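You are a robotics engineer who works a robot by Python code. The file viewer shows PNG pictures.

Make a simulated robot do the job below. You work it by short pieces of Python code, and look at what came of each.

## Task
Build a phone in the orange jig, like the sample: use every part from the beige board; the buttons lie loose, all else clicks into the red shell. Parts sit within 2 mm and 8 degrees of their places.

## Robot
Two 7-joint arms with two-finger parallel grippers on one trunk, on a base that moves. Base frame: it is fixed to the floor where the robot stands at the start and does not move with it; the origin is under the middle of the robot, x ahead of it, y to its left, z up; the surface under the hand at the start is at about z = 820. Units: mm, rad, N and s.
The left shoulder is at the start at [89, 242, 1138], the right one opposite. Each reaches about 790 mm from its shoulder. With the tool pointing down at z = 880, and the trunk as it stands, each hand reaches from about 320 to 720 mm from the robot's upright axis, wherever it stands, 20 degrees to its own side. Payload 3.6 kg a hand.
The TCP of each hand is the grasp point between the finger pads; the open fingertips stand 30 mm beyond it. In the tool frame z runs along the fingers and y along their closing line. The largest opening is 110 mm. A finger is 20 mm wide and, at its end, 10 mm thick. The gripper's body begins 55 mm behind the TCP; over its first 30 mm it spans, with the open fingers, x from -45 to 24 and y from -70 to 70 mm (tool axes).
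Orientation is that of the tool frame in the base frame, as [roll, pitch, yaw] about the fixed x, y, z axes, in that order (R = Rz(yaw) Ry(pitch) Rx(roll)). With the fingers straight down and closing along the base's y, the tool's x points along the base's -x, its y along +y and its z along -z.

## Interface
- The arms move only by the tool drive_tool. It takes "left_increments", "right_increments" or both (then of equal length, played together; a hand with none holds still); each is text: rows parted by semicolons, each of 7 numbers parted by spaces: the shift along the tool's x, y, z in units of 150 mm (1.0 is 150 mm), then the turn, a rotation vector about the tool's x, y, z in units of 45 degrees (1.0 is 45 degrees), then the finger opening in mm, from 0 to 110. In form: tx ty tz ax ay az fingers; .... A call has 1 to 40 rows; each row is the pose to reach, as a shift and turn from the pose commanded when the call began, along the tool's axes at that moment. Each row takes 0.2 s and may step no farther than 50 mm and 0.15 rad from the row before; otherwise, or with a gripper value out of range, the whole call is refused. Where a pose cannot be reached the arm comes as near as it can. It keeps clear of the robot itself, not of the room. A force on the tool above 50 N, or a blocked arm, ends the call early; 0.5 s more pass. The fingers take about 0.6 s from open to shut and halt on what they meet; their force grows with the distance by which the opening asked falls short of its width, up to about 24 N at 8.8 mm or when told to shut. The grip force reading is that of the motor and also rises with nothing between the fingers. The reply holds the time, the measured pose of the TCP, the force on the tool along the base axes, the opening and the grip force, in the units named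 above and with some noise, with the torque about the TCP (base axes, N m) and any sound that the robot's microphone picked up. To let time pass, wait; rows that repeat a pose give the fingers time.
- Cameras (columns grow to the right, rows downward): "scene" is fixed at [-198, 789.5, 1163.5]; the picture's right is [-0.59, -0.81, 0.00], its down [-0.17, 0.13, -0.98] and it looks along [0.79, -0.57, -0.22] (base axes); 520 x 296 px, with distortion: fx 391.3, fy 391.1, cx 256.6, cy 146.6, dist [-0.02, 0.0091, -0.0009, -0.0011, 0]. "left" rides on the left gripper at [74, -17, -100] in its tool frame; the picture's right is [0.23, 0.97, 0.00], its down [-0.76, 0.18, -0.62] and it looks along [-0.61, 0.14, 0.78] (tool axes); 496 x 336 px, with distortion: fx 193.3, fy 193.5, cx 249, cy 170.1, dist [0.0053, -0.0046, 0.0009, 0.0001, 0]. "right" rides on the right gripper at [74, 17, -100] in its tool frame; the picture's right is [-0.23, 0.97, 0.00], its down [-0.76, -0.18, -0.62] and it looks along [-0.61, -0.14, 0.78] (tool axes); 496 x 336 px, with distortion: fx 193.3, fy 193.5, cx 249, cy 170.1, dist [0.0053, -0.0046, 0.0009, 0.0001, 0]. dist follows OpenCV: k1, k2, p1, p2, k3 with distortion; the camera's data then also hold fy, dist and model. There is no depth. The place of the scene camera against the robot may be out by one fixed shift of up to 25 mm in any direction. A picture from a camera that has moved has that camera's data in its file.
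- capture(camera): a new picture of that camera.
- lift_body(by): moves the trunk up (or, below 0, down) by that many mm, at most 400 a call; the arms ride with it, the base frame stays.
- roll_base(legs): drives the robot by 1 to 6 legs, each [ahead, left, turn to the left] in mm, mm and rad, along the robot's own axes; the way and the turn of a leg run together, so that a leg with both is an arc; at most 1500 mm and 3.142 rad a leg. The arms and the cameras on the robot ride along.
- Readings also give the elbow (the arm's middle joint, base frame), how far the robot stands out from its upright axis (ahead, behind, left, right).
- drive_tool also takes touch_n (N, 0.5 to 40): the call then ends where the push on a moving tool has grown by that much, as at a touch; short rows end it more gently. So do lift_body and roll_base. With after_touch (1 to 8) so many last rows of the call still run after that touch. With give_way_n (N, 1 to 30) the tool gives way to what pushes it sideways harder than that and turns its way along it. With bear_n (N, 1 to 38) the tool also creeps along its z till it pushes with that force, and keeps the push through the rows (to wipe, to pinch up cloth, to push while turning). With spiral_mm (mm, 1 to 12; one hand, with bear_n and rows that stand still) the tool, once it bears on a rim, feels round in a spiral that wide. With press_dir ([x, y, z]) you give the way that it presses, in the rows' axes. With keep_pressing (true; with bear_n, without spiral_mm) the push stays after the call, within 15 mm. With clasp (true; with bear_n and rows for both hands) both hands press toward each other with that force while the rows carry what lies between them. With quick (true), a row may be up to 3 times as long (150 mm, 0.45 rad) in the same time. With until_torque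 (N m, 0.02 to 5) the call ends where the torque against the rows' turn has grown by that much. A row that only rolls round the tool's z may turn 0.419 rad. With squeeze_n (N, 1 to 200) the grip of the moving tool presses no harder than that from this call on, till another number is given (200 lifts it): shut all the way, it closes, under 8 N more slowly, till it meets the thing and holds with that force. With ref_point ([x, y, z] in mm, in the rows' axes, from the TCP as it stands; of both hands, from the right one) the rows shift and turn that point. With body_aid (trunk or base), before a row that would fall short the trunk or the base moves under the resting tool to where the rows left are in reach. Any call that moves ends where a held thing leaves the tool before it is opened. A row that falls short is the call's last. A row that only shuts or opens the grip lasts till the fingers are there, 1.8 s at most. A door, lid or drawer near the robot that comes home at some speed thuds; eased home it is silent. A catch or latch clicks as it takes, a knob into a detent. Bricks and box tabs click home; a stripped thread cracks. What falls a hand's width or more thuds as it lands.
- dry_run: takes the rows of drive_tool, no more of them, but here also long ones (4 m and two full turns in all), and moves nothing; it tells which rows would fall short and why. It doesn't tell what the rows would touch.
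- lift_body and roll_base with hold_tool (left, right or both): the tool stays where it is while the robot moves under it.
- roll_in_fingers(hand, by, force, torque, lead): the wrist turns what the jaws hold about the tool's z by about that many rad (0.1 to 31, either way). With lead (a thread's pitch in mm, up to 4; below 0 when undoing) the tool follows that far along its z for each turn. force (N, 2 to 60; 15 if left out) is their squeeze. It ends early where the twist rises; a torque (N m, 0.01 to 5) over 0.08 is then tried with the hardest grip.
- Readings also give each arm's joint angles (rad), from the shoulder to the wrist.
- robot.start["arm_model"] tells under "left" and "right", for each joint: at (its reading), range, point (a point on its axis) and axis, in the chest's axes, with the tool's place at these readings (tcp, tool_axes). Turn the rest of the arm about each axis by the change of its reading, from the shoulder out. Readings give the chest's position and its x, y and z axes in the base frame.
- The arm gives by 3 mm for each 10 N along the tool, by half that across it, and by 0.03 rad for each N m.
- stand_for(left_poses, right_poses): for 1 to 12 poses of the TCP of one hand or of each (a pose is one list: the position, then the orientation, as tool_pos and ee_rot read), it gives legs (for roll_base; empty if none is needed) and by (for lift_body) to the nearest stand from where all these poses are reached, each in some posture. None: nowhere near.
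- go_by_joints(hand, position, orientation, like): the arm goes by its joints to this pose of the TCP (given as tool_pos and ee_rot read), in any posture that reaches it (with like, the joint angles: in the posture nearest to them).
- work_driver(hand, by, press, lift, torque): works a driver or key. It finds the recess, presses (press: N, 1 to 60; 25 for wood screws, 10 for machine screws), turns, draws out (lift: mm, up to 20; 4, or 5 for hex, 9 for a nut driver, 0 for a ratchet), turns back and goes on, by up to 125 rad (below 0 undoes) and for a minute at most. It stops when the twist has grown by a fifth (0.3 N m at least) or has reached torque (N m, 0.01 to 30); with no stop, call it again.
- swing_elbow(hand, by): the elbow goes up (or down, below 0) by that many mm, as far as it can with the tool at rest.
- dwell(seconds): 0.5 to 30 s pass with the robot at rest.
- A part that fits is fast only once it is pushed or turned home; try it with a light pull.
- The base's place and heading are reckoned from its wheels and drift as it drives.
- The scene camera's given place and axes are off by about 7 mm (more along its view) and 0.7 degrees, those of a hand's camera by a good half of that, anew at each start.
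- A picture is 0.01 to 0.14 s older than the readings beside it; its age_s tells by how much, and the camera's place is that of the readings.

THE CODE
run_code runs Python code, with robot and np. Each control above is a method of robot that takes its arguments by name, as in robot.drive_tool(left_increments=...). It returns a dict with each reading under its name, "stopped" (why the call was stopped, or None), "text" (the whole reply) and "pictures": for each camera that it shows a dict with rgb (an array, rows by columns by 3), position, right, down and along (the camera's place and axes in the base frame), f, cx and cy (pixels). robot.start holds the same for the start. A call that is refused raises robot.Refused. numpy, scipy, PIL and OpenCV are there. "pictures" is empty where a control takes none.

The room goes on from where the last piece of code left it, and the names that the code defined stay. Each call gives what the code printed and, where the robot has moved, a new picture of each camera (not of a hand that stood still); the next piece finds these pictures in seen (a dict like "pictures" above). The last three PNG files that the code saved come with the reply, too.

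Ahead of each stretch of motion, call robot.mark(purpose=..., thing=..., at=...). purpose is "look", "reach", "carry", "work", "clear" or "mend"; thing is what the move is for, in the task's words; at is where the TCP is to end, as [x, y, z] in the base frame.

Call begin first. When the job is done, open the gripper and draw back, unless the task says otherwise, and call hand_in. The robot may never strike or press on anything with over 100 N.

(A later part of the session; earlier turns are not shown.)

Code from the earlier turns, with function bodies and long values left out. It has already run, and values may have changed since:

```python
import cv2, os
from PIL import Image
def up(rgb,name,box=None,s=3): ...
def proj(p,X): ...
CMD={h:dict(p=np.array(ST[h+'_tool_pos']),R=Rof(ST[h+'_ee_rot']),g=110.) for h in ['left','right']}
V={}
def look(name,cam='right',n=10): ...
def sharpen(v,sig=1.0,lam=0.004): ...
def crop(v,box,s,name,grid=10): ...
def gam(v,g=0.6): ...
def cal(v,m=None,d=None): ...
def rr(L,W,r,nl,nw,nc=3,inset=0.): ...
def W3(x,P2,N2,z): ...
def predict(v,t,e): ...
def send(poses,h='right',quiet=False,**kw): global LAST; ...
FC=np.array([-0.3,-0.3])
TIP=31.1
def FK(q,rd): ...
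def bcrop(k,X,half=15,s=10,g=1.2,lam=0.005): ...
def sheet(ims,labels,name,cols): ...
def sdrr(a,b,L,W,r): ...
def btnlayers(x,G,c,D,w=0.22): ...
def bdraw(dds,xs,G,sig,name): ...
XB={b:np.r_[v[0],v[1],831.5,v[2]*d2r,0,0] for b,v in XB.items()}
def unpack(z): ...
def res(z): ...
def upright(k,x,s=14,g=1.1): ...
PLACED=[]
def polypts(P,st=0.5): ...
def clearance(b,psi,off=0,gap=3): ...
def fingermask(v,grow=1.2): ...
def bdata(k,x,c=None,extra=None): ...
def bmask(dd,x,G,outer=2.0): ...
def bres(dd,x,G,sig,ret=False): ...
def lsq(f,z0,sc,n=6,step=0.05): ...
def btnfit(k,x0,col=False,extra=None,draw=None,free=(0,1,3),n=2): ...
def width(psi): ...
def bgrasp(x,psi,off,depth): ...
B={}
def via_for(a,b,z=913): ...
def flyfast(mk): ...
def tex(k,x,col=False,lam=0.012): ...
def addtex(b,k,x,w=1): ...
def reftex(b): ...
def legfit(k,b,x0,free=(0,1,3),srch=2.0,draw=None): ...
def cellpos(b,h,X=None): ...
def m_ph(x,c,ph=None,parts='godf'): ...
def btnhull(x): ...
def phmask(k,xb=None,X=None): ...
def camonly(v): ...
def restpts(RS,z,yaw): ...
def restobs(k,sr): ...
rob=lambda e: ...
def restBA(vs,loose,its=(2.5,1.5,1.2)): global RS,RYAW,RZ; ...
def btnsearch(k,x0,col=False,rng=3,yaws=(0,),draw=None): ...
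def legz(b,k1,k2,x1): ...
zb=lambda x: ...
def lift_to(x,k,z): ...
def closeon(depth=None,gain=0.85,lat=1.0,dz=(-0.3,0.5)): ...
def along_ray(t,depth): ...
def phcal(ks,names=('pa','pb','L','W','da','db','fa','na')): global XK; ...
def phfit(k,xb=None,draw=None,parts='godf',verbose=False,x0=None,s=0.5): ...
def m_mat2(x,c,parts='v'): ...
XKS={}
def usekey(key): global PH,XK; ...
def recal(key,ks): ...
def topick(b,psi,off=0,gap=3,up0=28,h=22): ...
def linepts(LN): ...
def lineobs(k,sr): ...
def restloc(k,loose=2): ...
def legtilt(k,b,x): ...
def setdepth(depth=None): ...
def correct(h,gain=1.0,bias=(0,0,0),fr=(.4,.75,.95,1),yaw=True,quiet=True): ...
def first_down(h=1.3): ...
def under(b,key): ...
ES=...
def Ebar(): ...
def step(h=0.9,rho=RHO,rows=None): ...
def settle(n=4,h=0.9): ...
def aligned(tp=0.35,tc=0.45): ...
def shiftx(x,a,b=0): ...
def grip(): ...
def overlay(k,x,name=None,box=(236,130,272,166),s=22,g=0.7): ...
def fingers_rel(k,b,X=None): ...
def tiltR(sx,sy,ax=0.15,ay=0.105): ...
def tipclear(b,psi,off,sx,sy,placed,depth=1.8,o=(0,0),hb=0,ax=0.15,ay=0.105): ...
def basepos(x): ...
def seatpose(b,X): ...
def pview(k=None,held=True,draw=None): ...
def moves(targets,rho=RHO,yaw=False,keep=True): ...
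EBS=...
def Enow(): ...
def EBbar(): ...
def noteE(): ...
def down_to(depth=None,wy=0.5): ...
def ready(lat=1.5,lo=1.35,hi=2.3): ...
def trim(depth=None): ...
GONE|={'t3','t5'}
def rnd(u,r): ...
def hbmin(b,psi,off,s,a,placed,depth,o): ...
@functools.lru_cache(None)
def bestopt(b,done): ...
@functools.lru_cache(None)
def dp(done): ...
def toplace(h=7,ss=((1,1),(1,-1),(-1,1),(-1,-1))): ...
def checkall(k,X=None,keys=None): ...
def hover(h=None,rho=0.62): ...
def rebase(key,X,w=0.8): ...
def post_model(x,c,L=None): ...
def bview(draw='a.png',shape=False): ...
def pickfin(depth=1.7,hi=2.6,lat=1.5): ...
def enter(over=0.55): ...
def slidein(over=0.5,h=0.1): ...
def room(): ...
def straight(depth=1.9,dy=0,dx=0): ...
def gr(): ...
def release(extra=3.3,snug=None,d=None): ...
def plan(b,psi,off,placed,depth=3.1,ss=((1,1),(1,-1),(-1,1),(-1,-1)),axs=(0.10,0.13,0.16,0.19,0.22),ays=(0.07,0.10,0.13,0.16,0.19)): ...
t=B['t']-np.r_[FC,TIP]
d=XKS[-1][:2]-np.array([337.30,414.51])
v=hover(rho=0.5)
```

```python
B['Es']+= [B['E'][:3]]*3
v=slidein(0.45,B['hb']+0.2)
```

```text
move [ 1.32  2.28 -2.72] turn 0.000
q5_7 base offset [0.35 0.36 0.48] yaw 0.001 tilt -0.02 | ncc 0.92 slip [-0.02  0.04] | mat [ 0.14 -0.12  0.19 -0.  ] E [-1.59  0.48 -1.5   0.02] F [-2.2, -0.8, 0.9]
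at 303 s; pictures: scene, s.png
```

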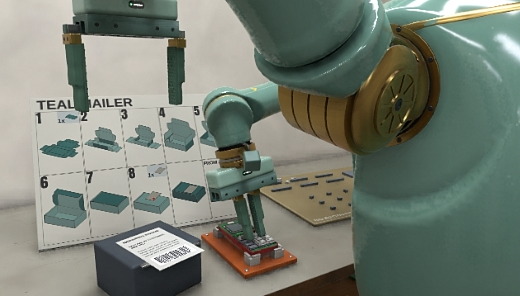

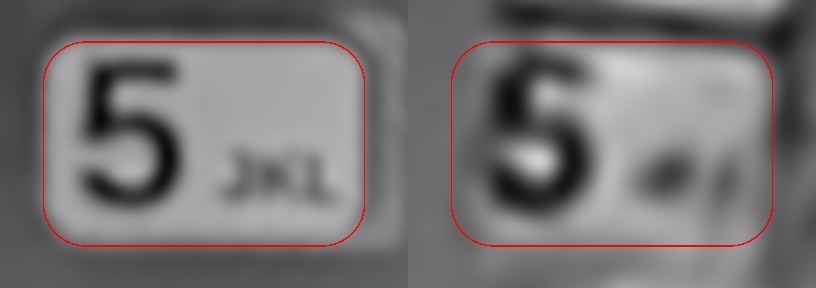

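```python
v=release()
```

```text
t=303.5 pos [340.5, 418.9, 890.1] cmd [342.7 419.6 892.1] phi -3.9 zaxis [-0.2154 -0.1227] F [0.5, 0.1, 0.3] M [0.0, -0.01, -0.03] open 16.6 grip 0.1 q [1.74, -0.24, -1.76, 1.39, -1.88, 1.78, -1.93]
    ['right_mean force: [-0.1, -0.28, 0.45]']
q5_8 base offset [-0.42 -0.18 -2.2 ] yaw 0.022 tilt 0.06 | ncc 0.93  | mat [ 0.07 -0.03  0.26 -0.  ] E [-0.97  0.68 -1.84  0.02] F [0.5, 0.1, 0.3]
at 304 s; pictures: scene, right, s.png, b.png
```

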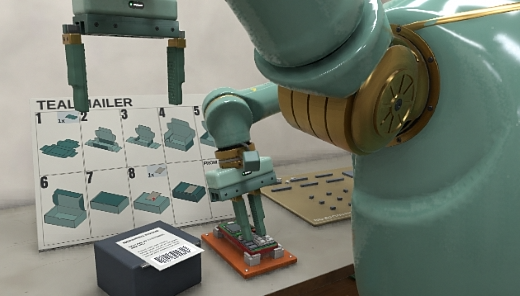

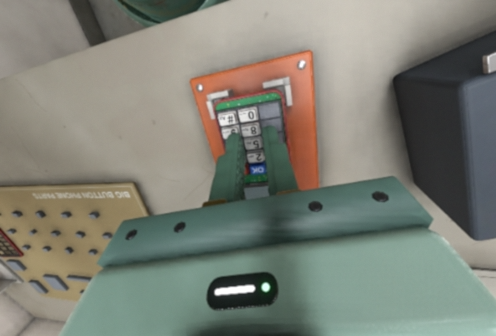

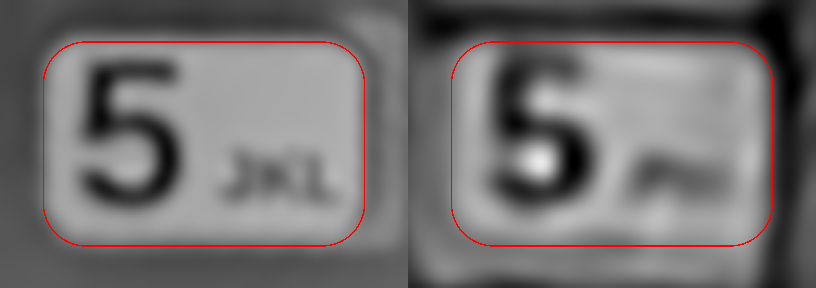

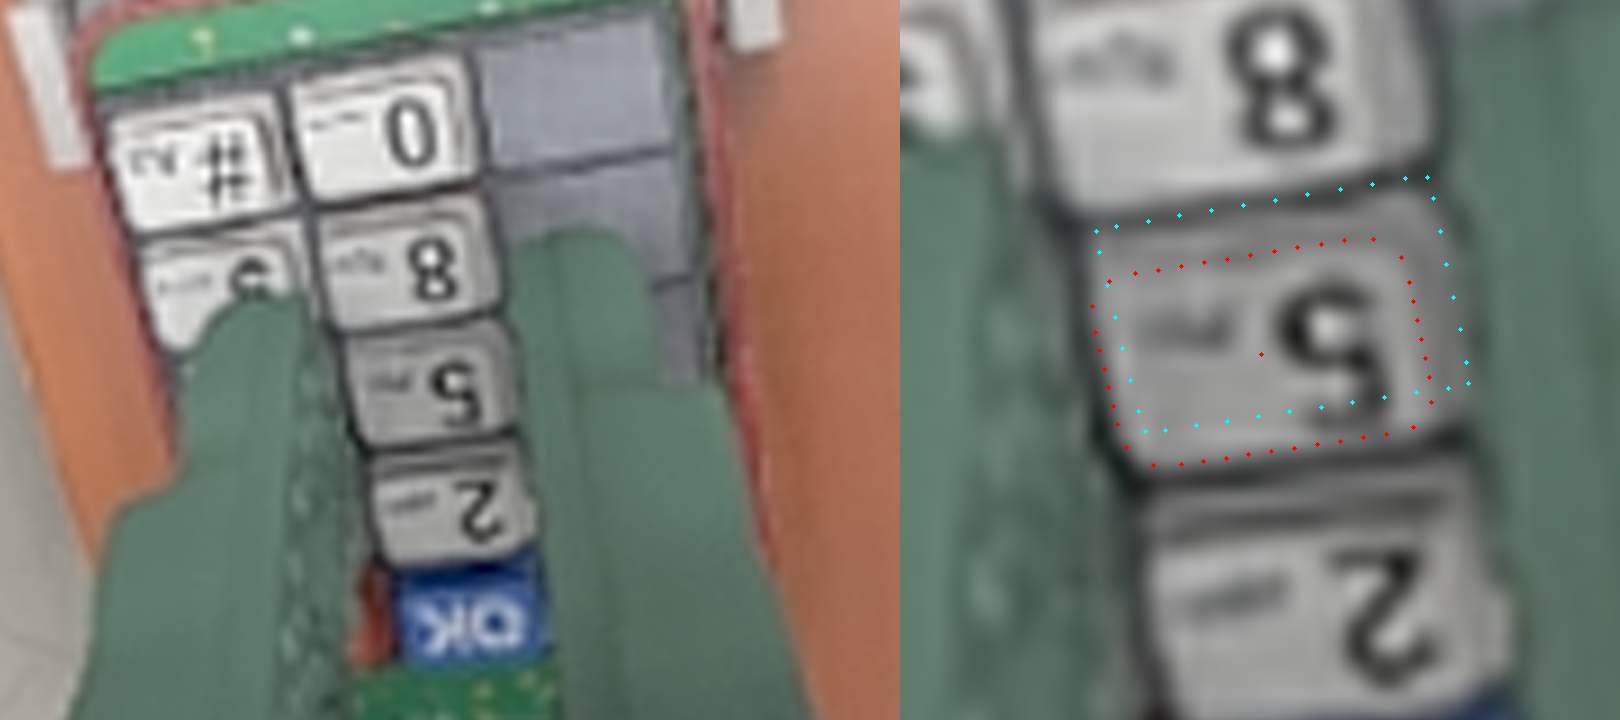

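```python
PLACED.append('5'); EB=np.array([-4.1,-2.0,-0.7]); EBS[:]=[np.array(e) for e in [(-4.2,-1.8,-0.5),(-4.8,-1.8,-0.7),(-4.7,-1.5,-0.7),(-3.6,-2.8,-0.7),(-4.3,-2.2,-1.3),(-4.5,-2.3,-1.0),(-3.9,-2.3,-0.8),(-3.8,-1.6,0.3)]]
print([(off,plan('4',0,off,PLACED,3.1),clearance('4',0,off,2.6).round(1)) for off in(-4,-5.5)])
v=topick('4',0,-5.5,gap=2.6,h=14); room()
```

```text
[(-4, (1.7, 0.41, (1, 1), (0.19, 0.16)), np.float64(1.6)), (-5.5, (1.67, 0.23, (1, 1), (0.19, 0.13)), np.float64(3.1))]
t=309.1 pos [636.9, 66.1, 877.1] cmd [642.3  67.9 876.5] phi 178.4 zaxis [-0.0022 -0.0055] F [0.0, -0.1, 0.5] M [0.01, -0.02, 0.03] open 18.0 grip 0.2 q [1.57, 0.6, -1.48, 1.21, -2.29, 1.82, 0.17]
restloc k4_1 [80, 37] [ 0.51 -0.62  0.12] [ 0.0014 -0.0007 -0.0015] sd [0.04 0.11 0.07] tool [636.74  64.67 877.32]
  ncc 0.96 4 [632.3   66.4  832.6   -3.16] was [632.43  66.36 832.6   -3.17] | in tool [-4.15 -1.5  13.62] yaw err 0.010 E [-5.6 -3.2  0.8]
room (obstacle, key) +y finger (4.5, 4.1)  -y finger (1.7, 1.1)
at 309 s; pictures: scene, right, a.png, b.png
```

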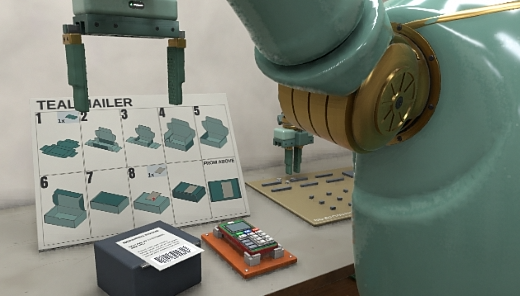

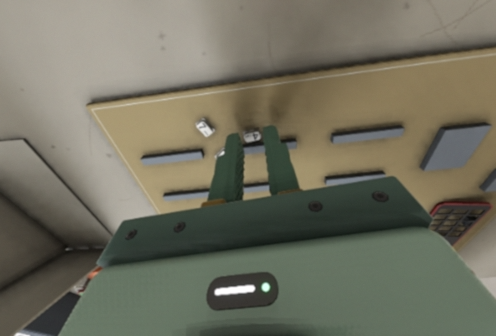

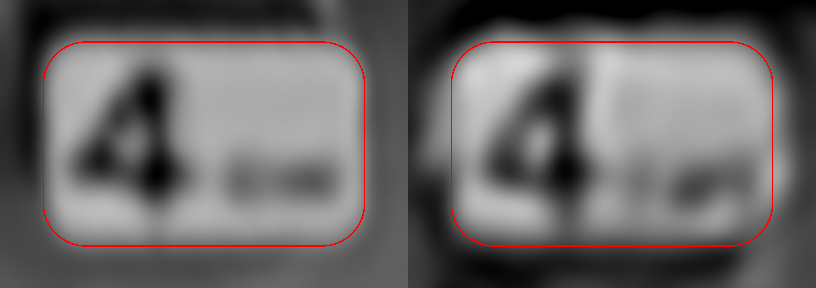

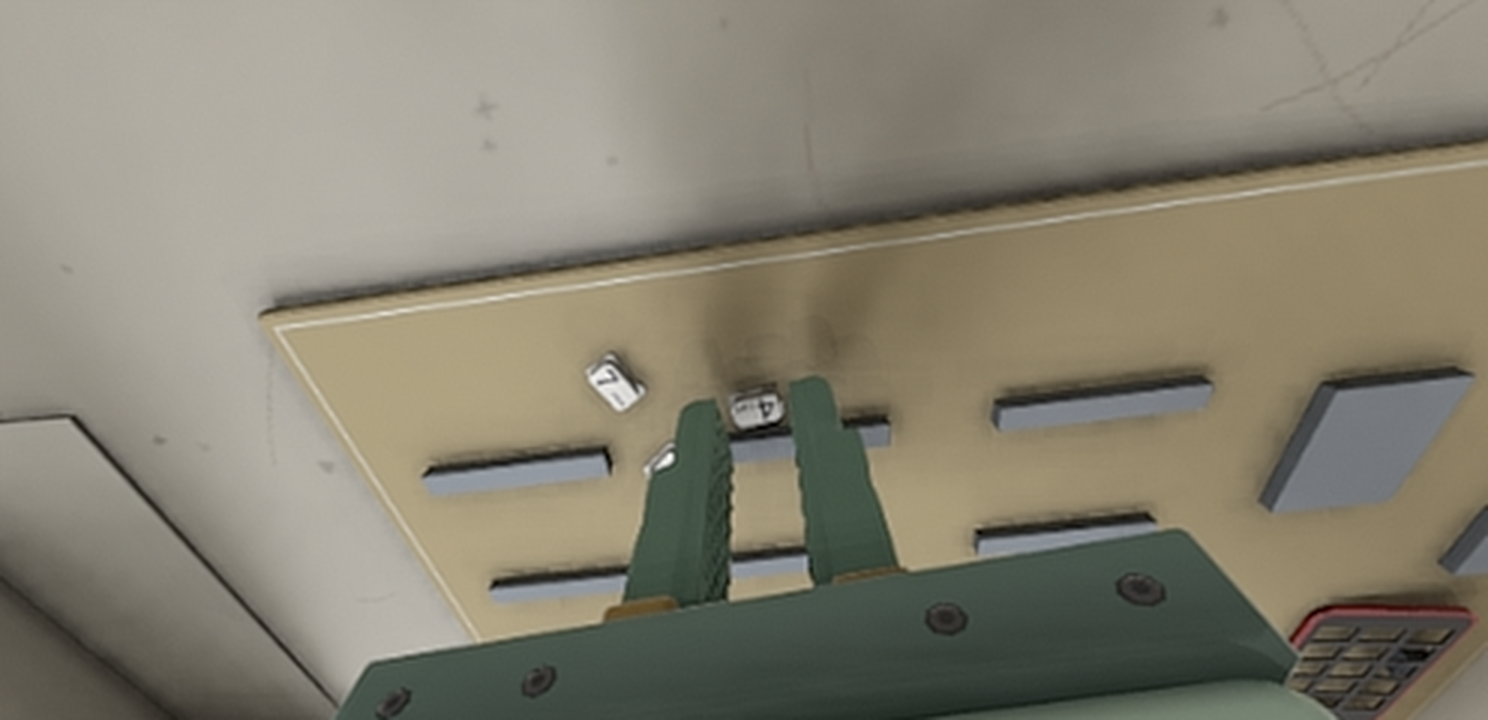

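```python
v=down_to(1.7); room()
t=B['t']-np.r_[FC,TIP]
if ready(lo=1.25,hi=2.6) and -6.7<t[0]<-4.0: v=gr()
```

```text
restloc k4_2 [60, 35] [-0.   -0.89 -0.07] [ 0.0018  0.0002 -0.0006] sd [0.04 0.1  0.08] tool [637.83  66.46 862.41]
  ncc 0.94 4 [632.29  66.4  832.6   -3.14] was [632.3   66.4  832.6   -3.16] | in tool [-5.24  0.32 -1.29] yaw err 0.017 E [-4.9 -1.9  0.2]
F [-1.0, 0.5, -0.6] None
room (obstacle, key) +y finger (5.5, 2.3)  -y finger (2.6, 2.9)
t=310.7 pos [637.7, 68.1, 863.5] cmd [642.7  68.4 862.2] phi 178.9 zaxis [-0.0001 -0.0066] F [0.0, -0.5, 0.7] M [-0.01, 0.03, 0.0] open 12.5 grip 5.7 q [1.54, 0.58, -1.48, 1.18, -2.29, 1.79, 0.16]
    ['right_mean force: [-0.11, -0.07, 0.03]']
restloc k4_3 [60, 35] [ 0.02 -1.02 -0.73] [ 0.0016  0.0004 -0.0002] sd [0.04 0.08 0.08] tool [638.29  66.77 862.8 ]
  ncc 0.93 4 [631.    67.39 832.6   -3.2 ] was [632.29  66.4  832.6   -3.14] | in tool [-6.99 -0.34 -0.9 ] yaw err -0.037 E [-4.4 -1.6  0.6]
tool moved [0.46 0.31 0.4 ] along-pad change -1.75 (same depth -1.50) tilt before -0.004 after -0.072
[(2.6, -0.69), (3.1, -0.38), (3.6, -0.07)]
at 311 s; pictures: scene, right, a.png, b.png
```

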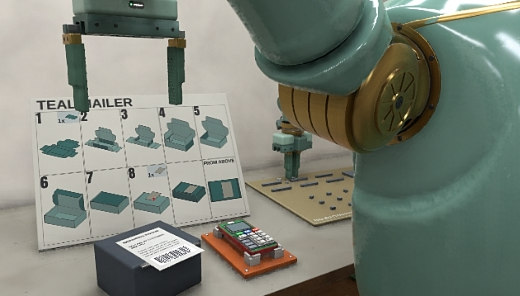

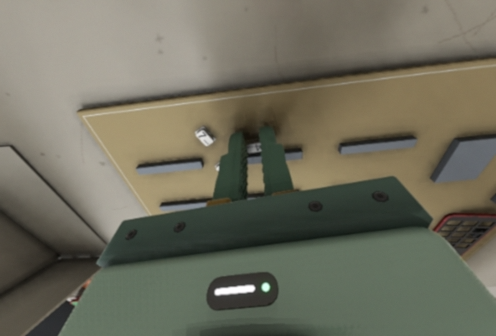

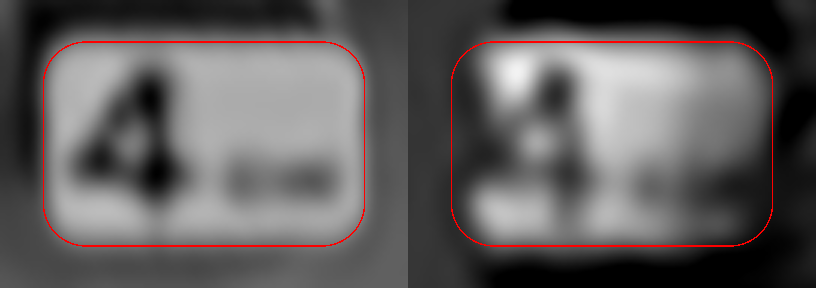

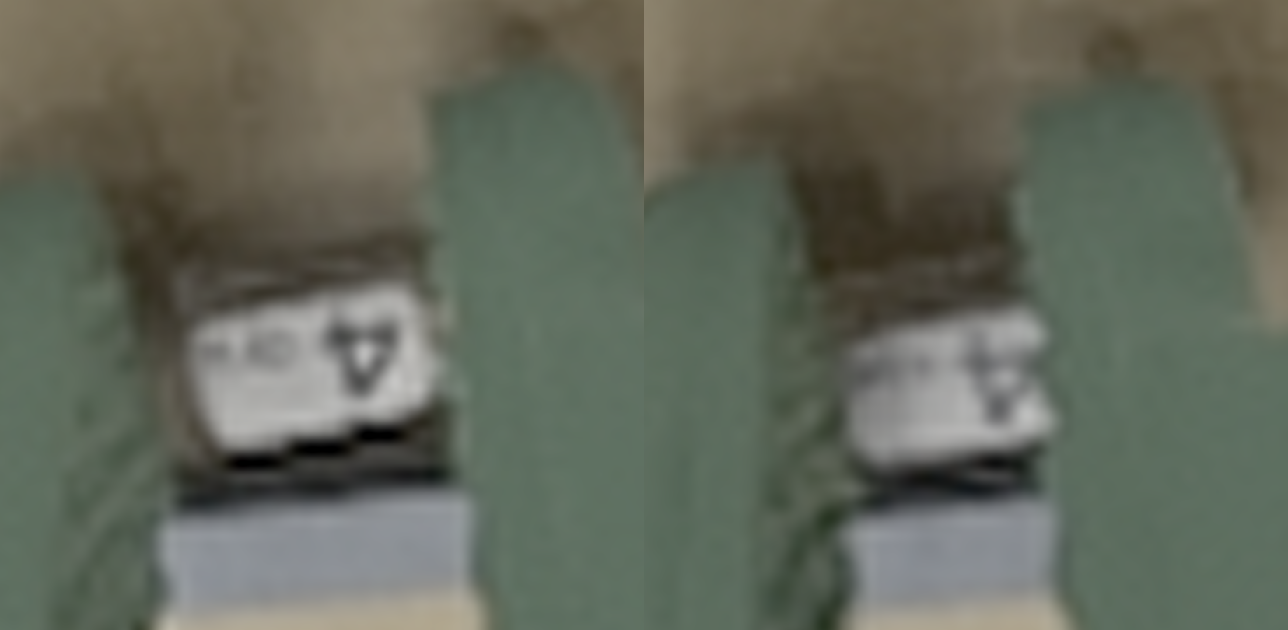

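```python
def ov2(k,x,box,s=24,g=0.5):
    c=cal(k); im=crop(gam(sharpen(V[k],0.75,0.004),g),box,s,None,grid=0); lo=np.array(box[:2])
    for (L,W,r,z,col) in ((8.5,13.4,1.5,0,(255,0,0)),(9.6,14.8,0.5,-3.5,(0,255,0)),(9.6,14.8,0.5,-5.65,(0,255,255))):
        P2,N2=rr(L,W,r,4,6,1); uv=proj(c,W3(x,P2,N2,z)[0])
        for p in uv: cv2.circle(im,tuple(((p-lo)*s*16).astype(int)),26,col,-1,cv2.LINE_AA,4)
    return im
v=look('k4_4',n=40); V['k4_4']['d']=np.zeros(6); restloc('k4_4')
x0=legfit('k4_2','4',XB['4']); t=along_ray(B['t'],3.0); x1=predict(V['k4_4'],t,np.array([0,0,0.]))
box=(240,135,270,162)
Image.fromarray(np.hstack([ov2('k4_2',x0,box),ov2('k4_4',x1,box)])).save('a.png')
Image.fromarray(np.hstack([crop(gam(sharpen(V[k],0.75,0.004),0.45),box,24,None,grid=0) for k in('k4_2','k4_4')])).save('b.png')
```

```text
restloc k4_4 [60, 35] [ 0.03 -1.   -0.72] [ 0.0015  0.0003 -0.0002] sd [0.04 0.08 0.08] tool [638.3   66.78 862.81]
at 311 s; pictures: a.png, b.png
```

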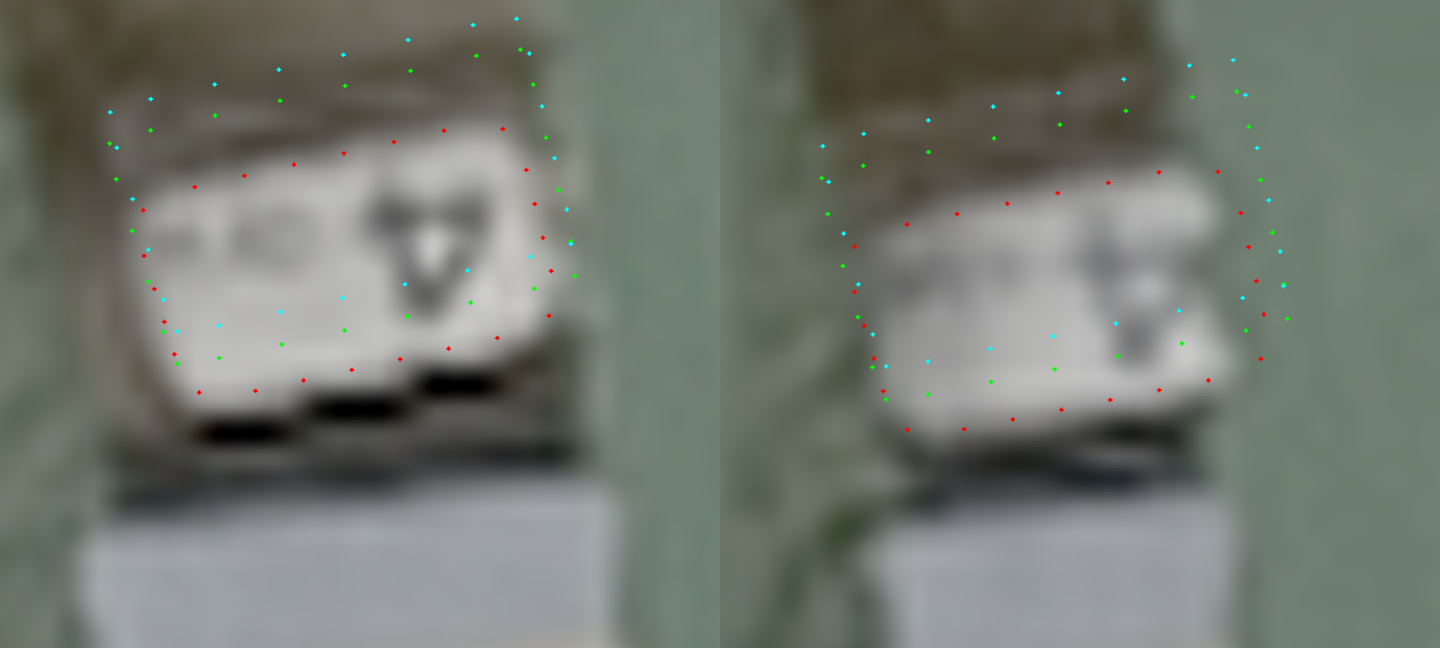

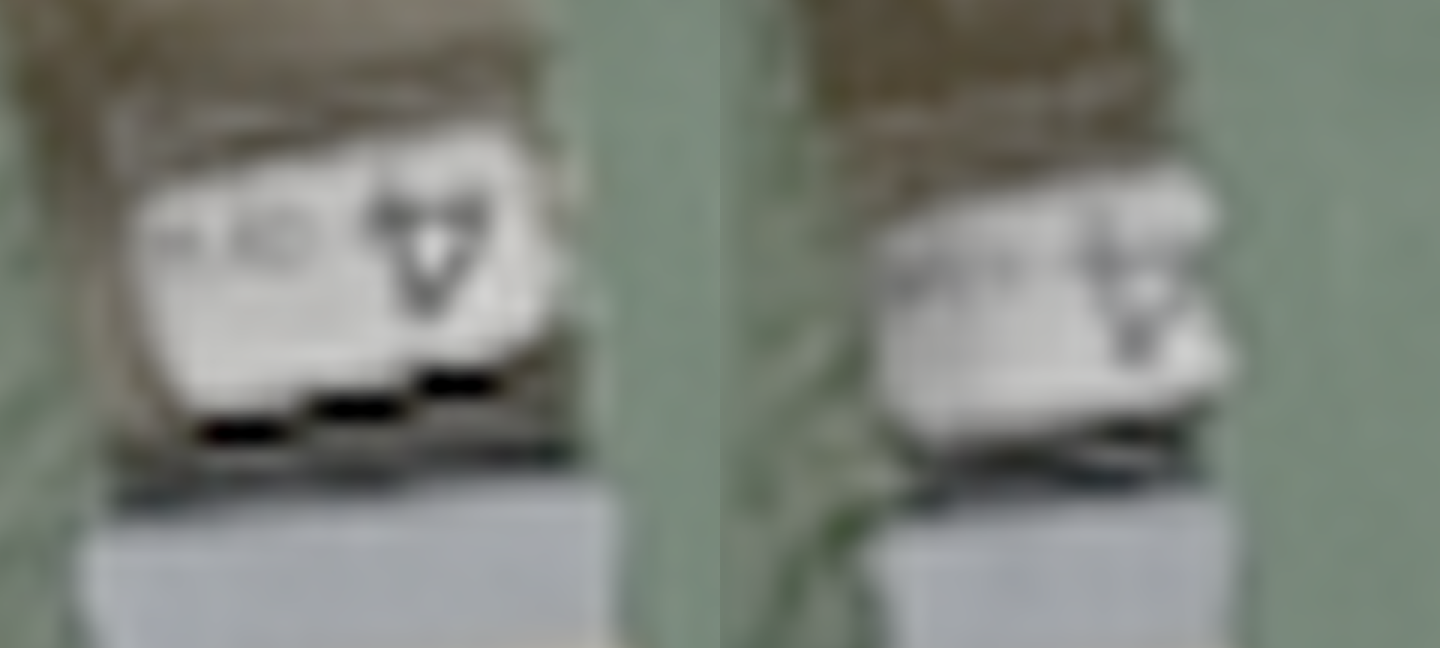

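```python
setdepth(2.8); GONE.add('k4'); B['e'][0]=-B['psi']; B['sth']=0.35
ES[0]=[np.array([-1.5,0.6,-1.7])]*6
v=toplace(h=9)
up(gam(sharpen(v,0.8,0.008),0.8)['rgb'],'b.png',s=4,box=(130,40,380,240))
```

```text
depth 2.80 in tool [-5.81 -0.13 -2.8 ]
corner depth 1.7 hb 0.19 s (1, 1) slopes (0.19, 0.13)
t=316.3 pos [338.8, 435.8, 899.3] cmd [341.  434.7 901.1] phi -4.7 zaxis [-0.1888 -0.118 ] F [0.1, -0.8, 0.1] M [0.04, -0.03, -0.01] open 12.6 grip 6.9 q [1.76, -0.3, -1.75, 1.33, -1.88, 1.79, -1.92]
q4_4 base offset [0.44 0.27 8.44] yaw -0.012 tilt -0.05 | ncc 0.96 slip [0.02 0.05] | mat [ 0.17 -0.17  0.18 -0.  ] E [-0.02  1.93 -2.27  0.02] F [0.1, -0.8, 0.1]
at 316 s; pictures: scene, right, a.png, s.png, b.png
```

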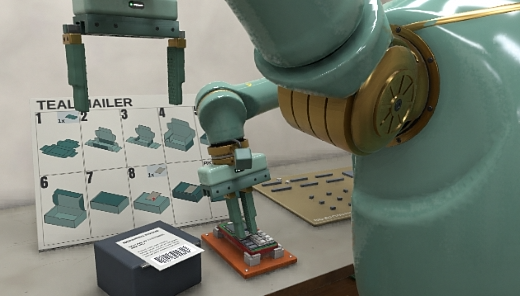

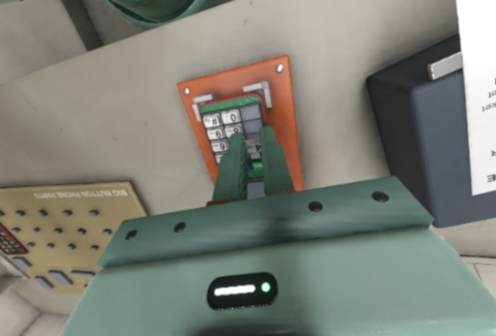

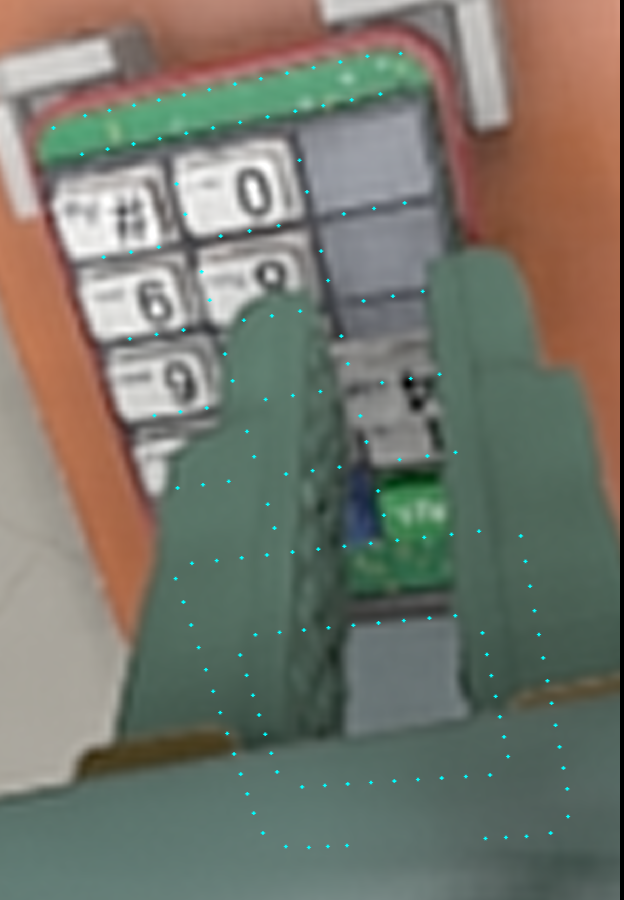

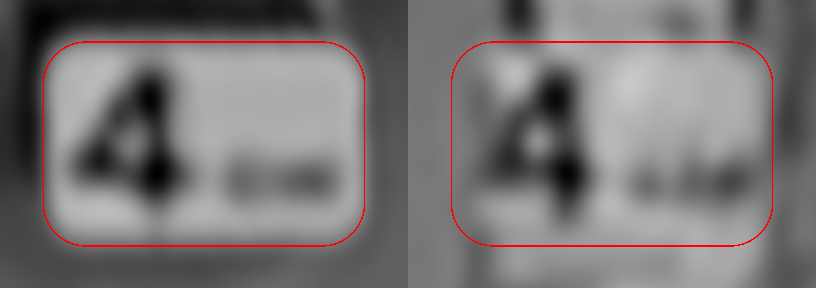

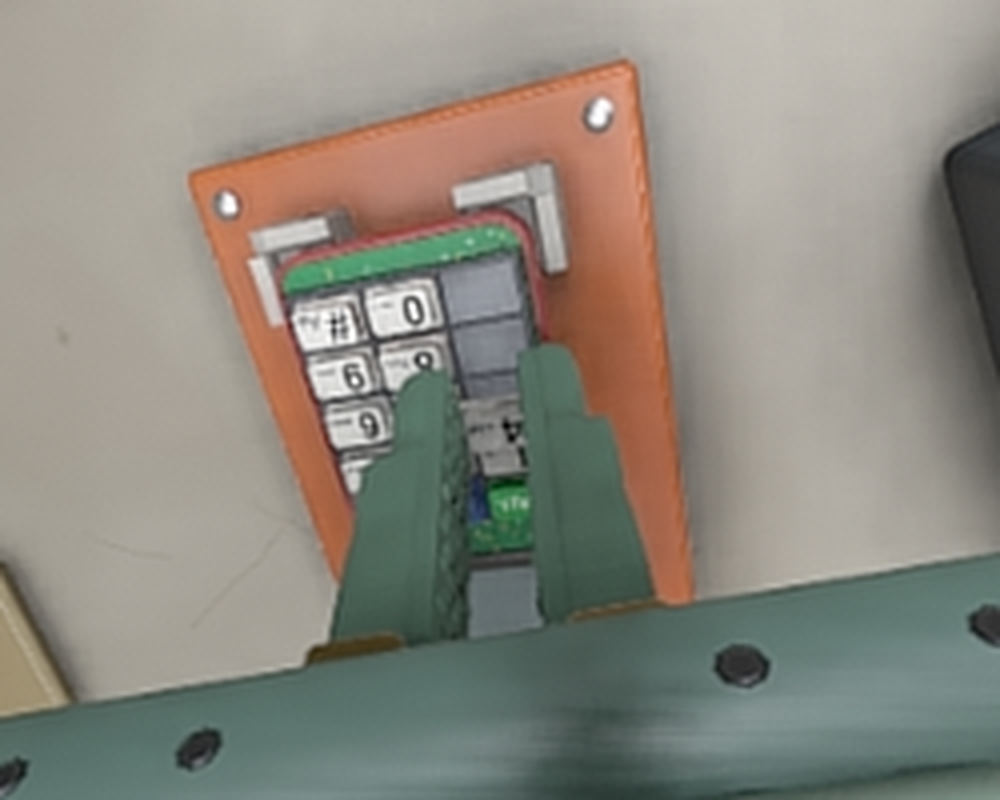

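```python
B['hc']+=0.3; B['hb']=0.3
v=enter(0.55)
```

```text
move [-1.02 -0.67 -5.69] turn 0.012
q4_5 base offset [-1.35 -2.37  3.6 ] yaw -0.006 tilt -0.05 | ncc 0.96 slip [0.01 0.06] | mat [ 0.07 -0.19  0.12 -0.  ] E [-0.98  0.11 -1.42  0.01] F [0.9, 0.0, -0.3]
NOT slid in
at 317 s; pictures: scene, right, s.png
```

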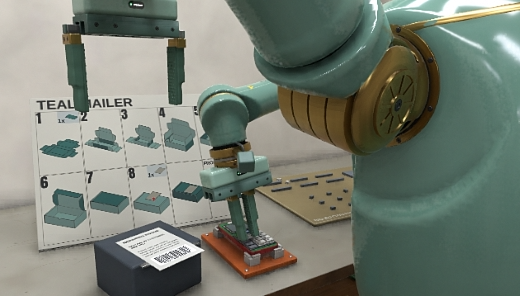

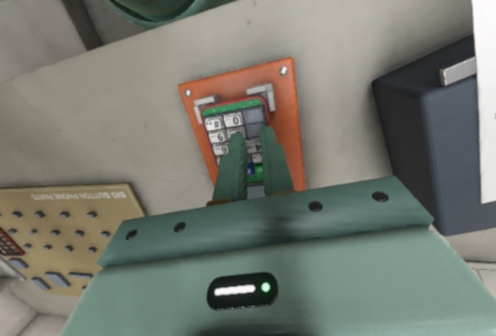

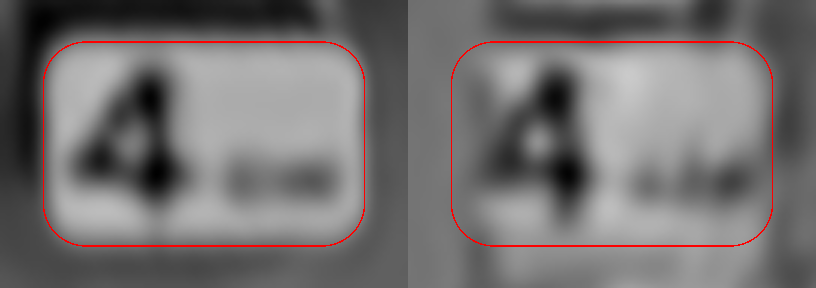

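```python
B['Es']+= [B['E'][:3]]*2
v=slidein(0.55,B['hb']+0.15)
```

```text
move [ 2.22  2.66 -3.27] turn 0.000
q4_6 base offset [-0.62  0.33  0.23] yaw -0.004 tilt -0.06 | ncc 0.96 slip [0.01 0.05] | mat [ 0.07  0.02  0.17 -0.  ] E [-2.3   0.12 -1.52  0.01] F [0.0, -0.4, 1.1]
at 318 s; pictures: scene, right, s.png
```

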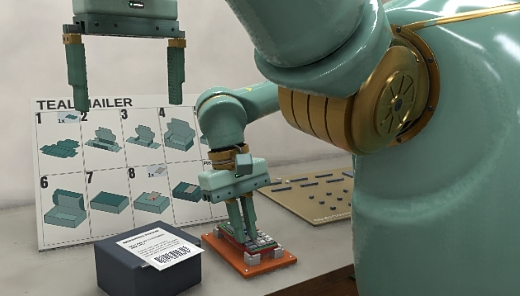

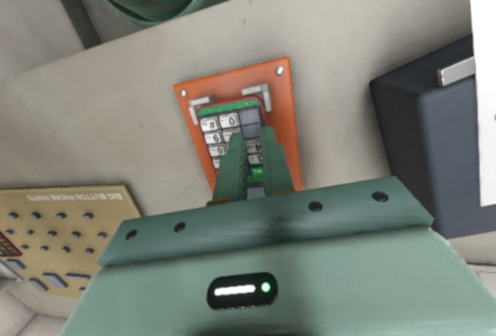

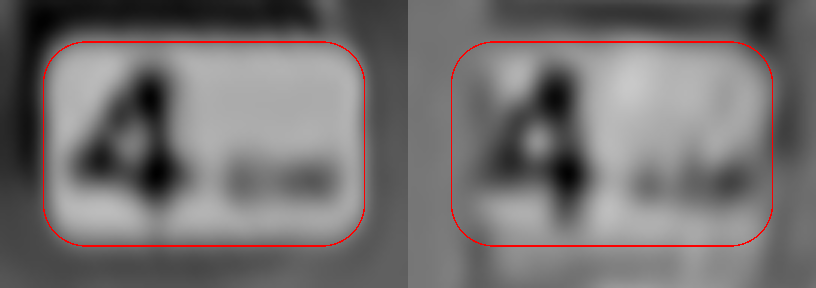

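```python
v=moves([np.array([0.65,0.4,0.25])],keep=False)
```

```text
move [ 0.69 -0.14  0.04] turn 0.000
q4_7 base offset [-0.54  0.31  0.28] yaw -0.004 tilt -0.06 | ncc 0.96 slip [0.01 0.04] | mat [ 0.08  0.09  0.17 -0.  ] E [-2.91  0.23 -1.51  0.01] F [-0.4, -1.4, 1.1]
at 319 s; pictures: scene, s.png
```

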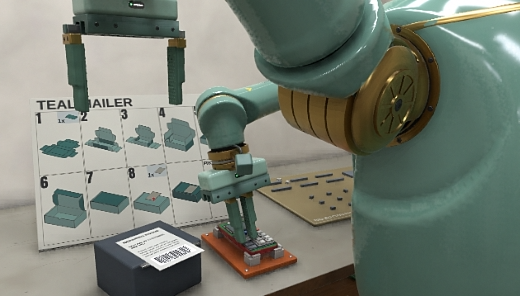

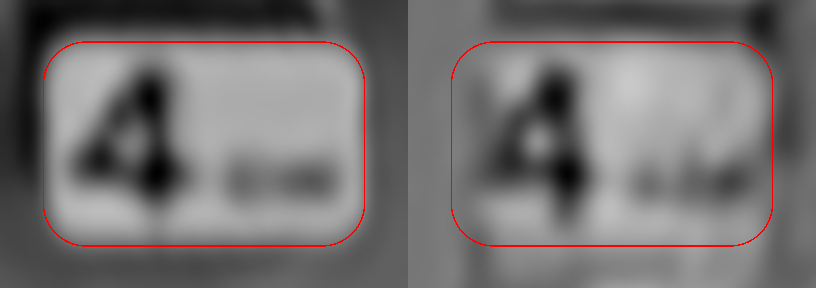

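```python
r=robot.dwell(seconds=0.6); LAST=r; print([l for l in r['text'].split('\n') if 'right' in l and ('force' in l or 'torque' in l)])
v=pview()
a=crop(gam(sharpen(v,0.75,0.005),0.6),(225,120,285,175),15,None,grid=0)
Image.fromarray(np.hstack([a,np.pad(ov2(B['k'],B['xb'],(238,133,272,166),s=25,g=0.6),((0,0),(0,0),(0,0)))])).save('b.png')
```

```text
['right_force: [-0.6, -1.8, 1.8]', 'right_mean force: [-1.21, -0.67, 1.43]', 'right_grasp_force: 6.7']
q4_8 base offset [-0.38  0.27  0.15] yaw -0.004 tilt -0.06 | ncc 0.96 slip [0.01 0.04] | mat [ 0.05  0.09  0.15 -0.  ] E [-2.74  0.18 -1.64  0.01] F [-0.6, -1.8, 1.8]
at 319 s; pictures: scene, s.png, b.png
```

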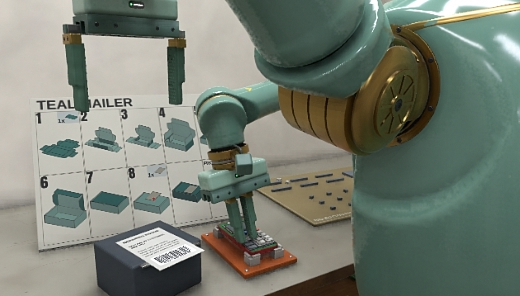

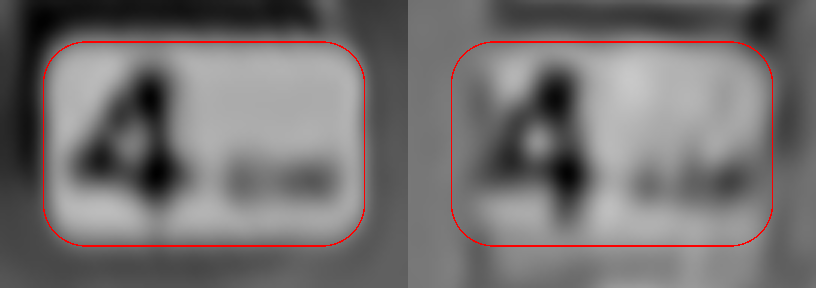

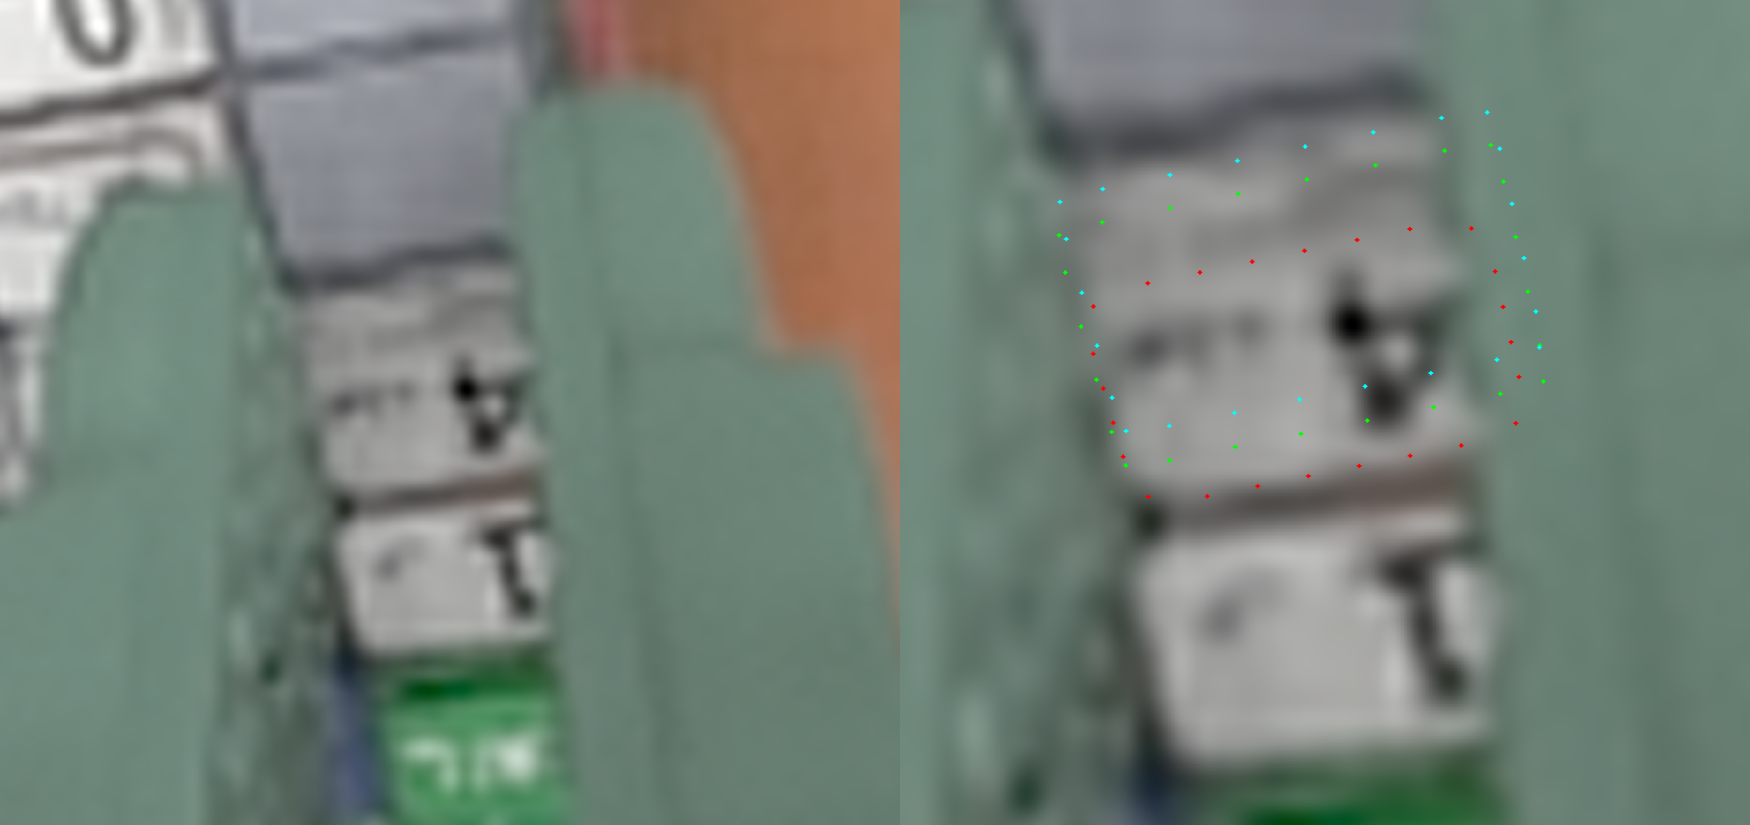

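```python
c=CMD['right']; r=send([(c['p']+[0.5,0,0.35],c['R'],c['g']),(c['p']+[0.85,-0.05,0.35],c['R'],c['g'])],quiet=True)
v=pview()
a=crop(gam(sharpen(v,0.75,0.005),0.6),(225,120,285,175),15,None,grid=0)
Image.fromarray(np.hstack([a,ov2(B['k'],B['xb'],(238,133,272,166),s=25,g=0.6)])).save('b.png')
```

```text
q4_9 base offset [0.45 0.04 0.04] yaw -0.002 tilt -0.03 | ncc 0.96 slip [0.02 0.05] | mat [ 0.06  0.16  0.19 -0.  ] E [-2.76 -0.06 -2.1   0.01] F [-1.4, -0.6, 1.2]
at 320 s; pictures: scene, s.png, b.png
```

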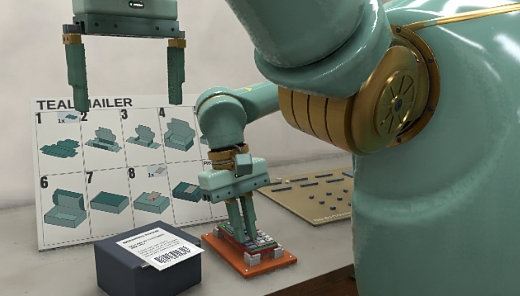

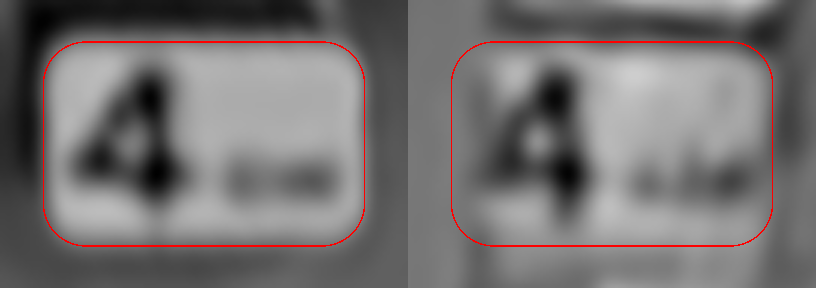

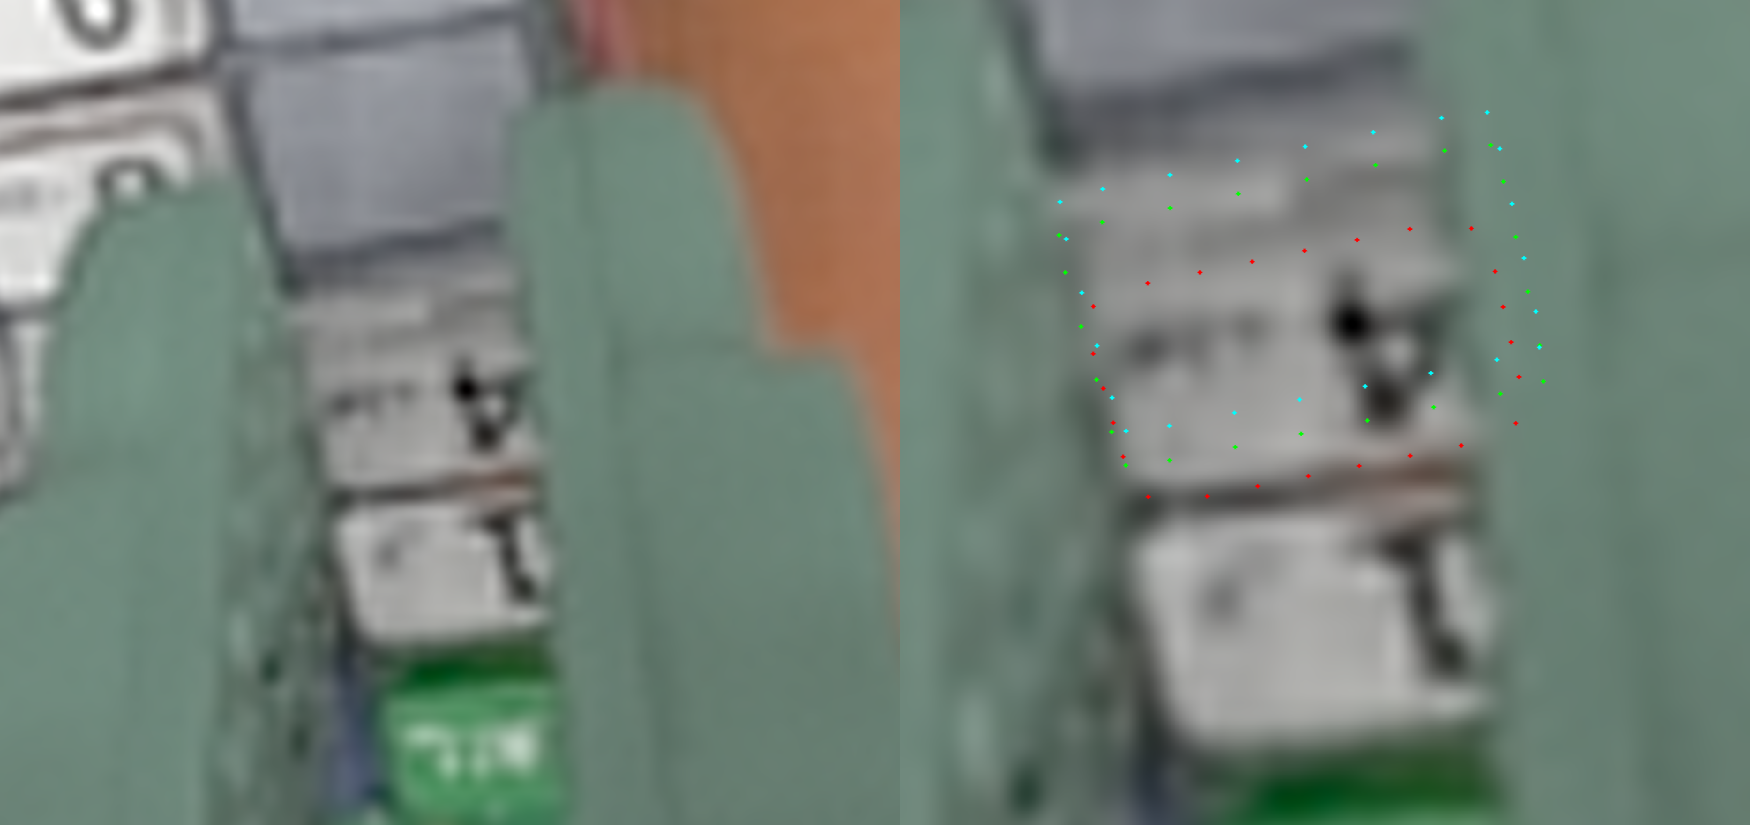

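```python
v=release()
```

```text
t=320.2 pos [339.0, 436.0, 890.3] cmd [343.7 436.5 892.5] phi -4.3 zaxis [-0.1881 -0.1213] F [-0.6, 0.2, 0.1] M [0.02, -0.01, 0.02] open 16.7 grip 0.1 q [1.74, -0.3, -1.76, 1.32, -1.88, 1.78, -1.93]
    ['right_mean force: [-0.29, -0.14, 0.69]']
q4_10 base offset [-0.11  0.38 -2.2 ] yaw 0.029 tilt 0.02 | ncc 0.97  | mat [-0.01  0.08  0.2  -0.  ] E [-2.05  0.26 -2.52  0.01] F [-0.6, 0.2, 0.1]
at 320 s; pictures: scene, right, s.png, b.png
```

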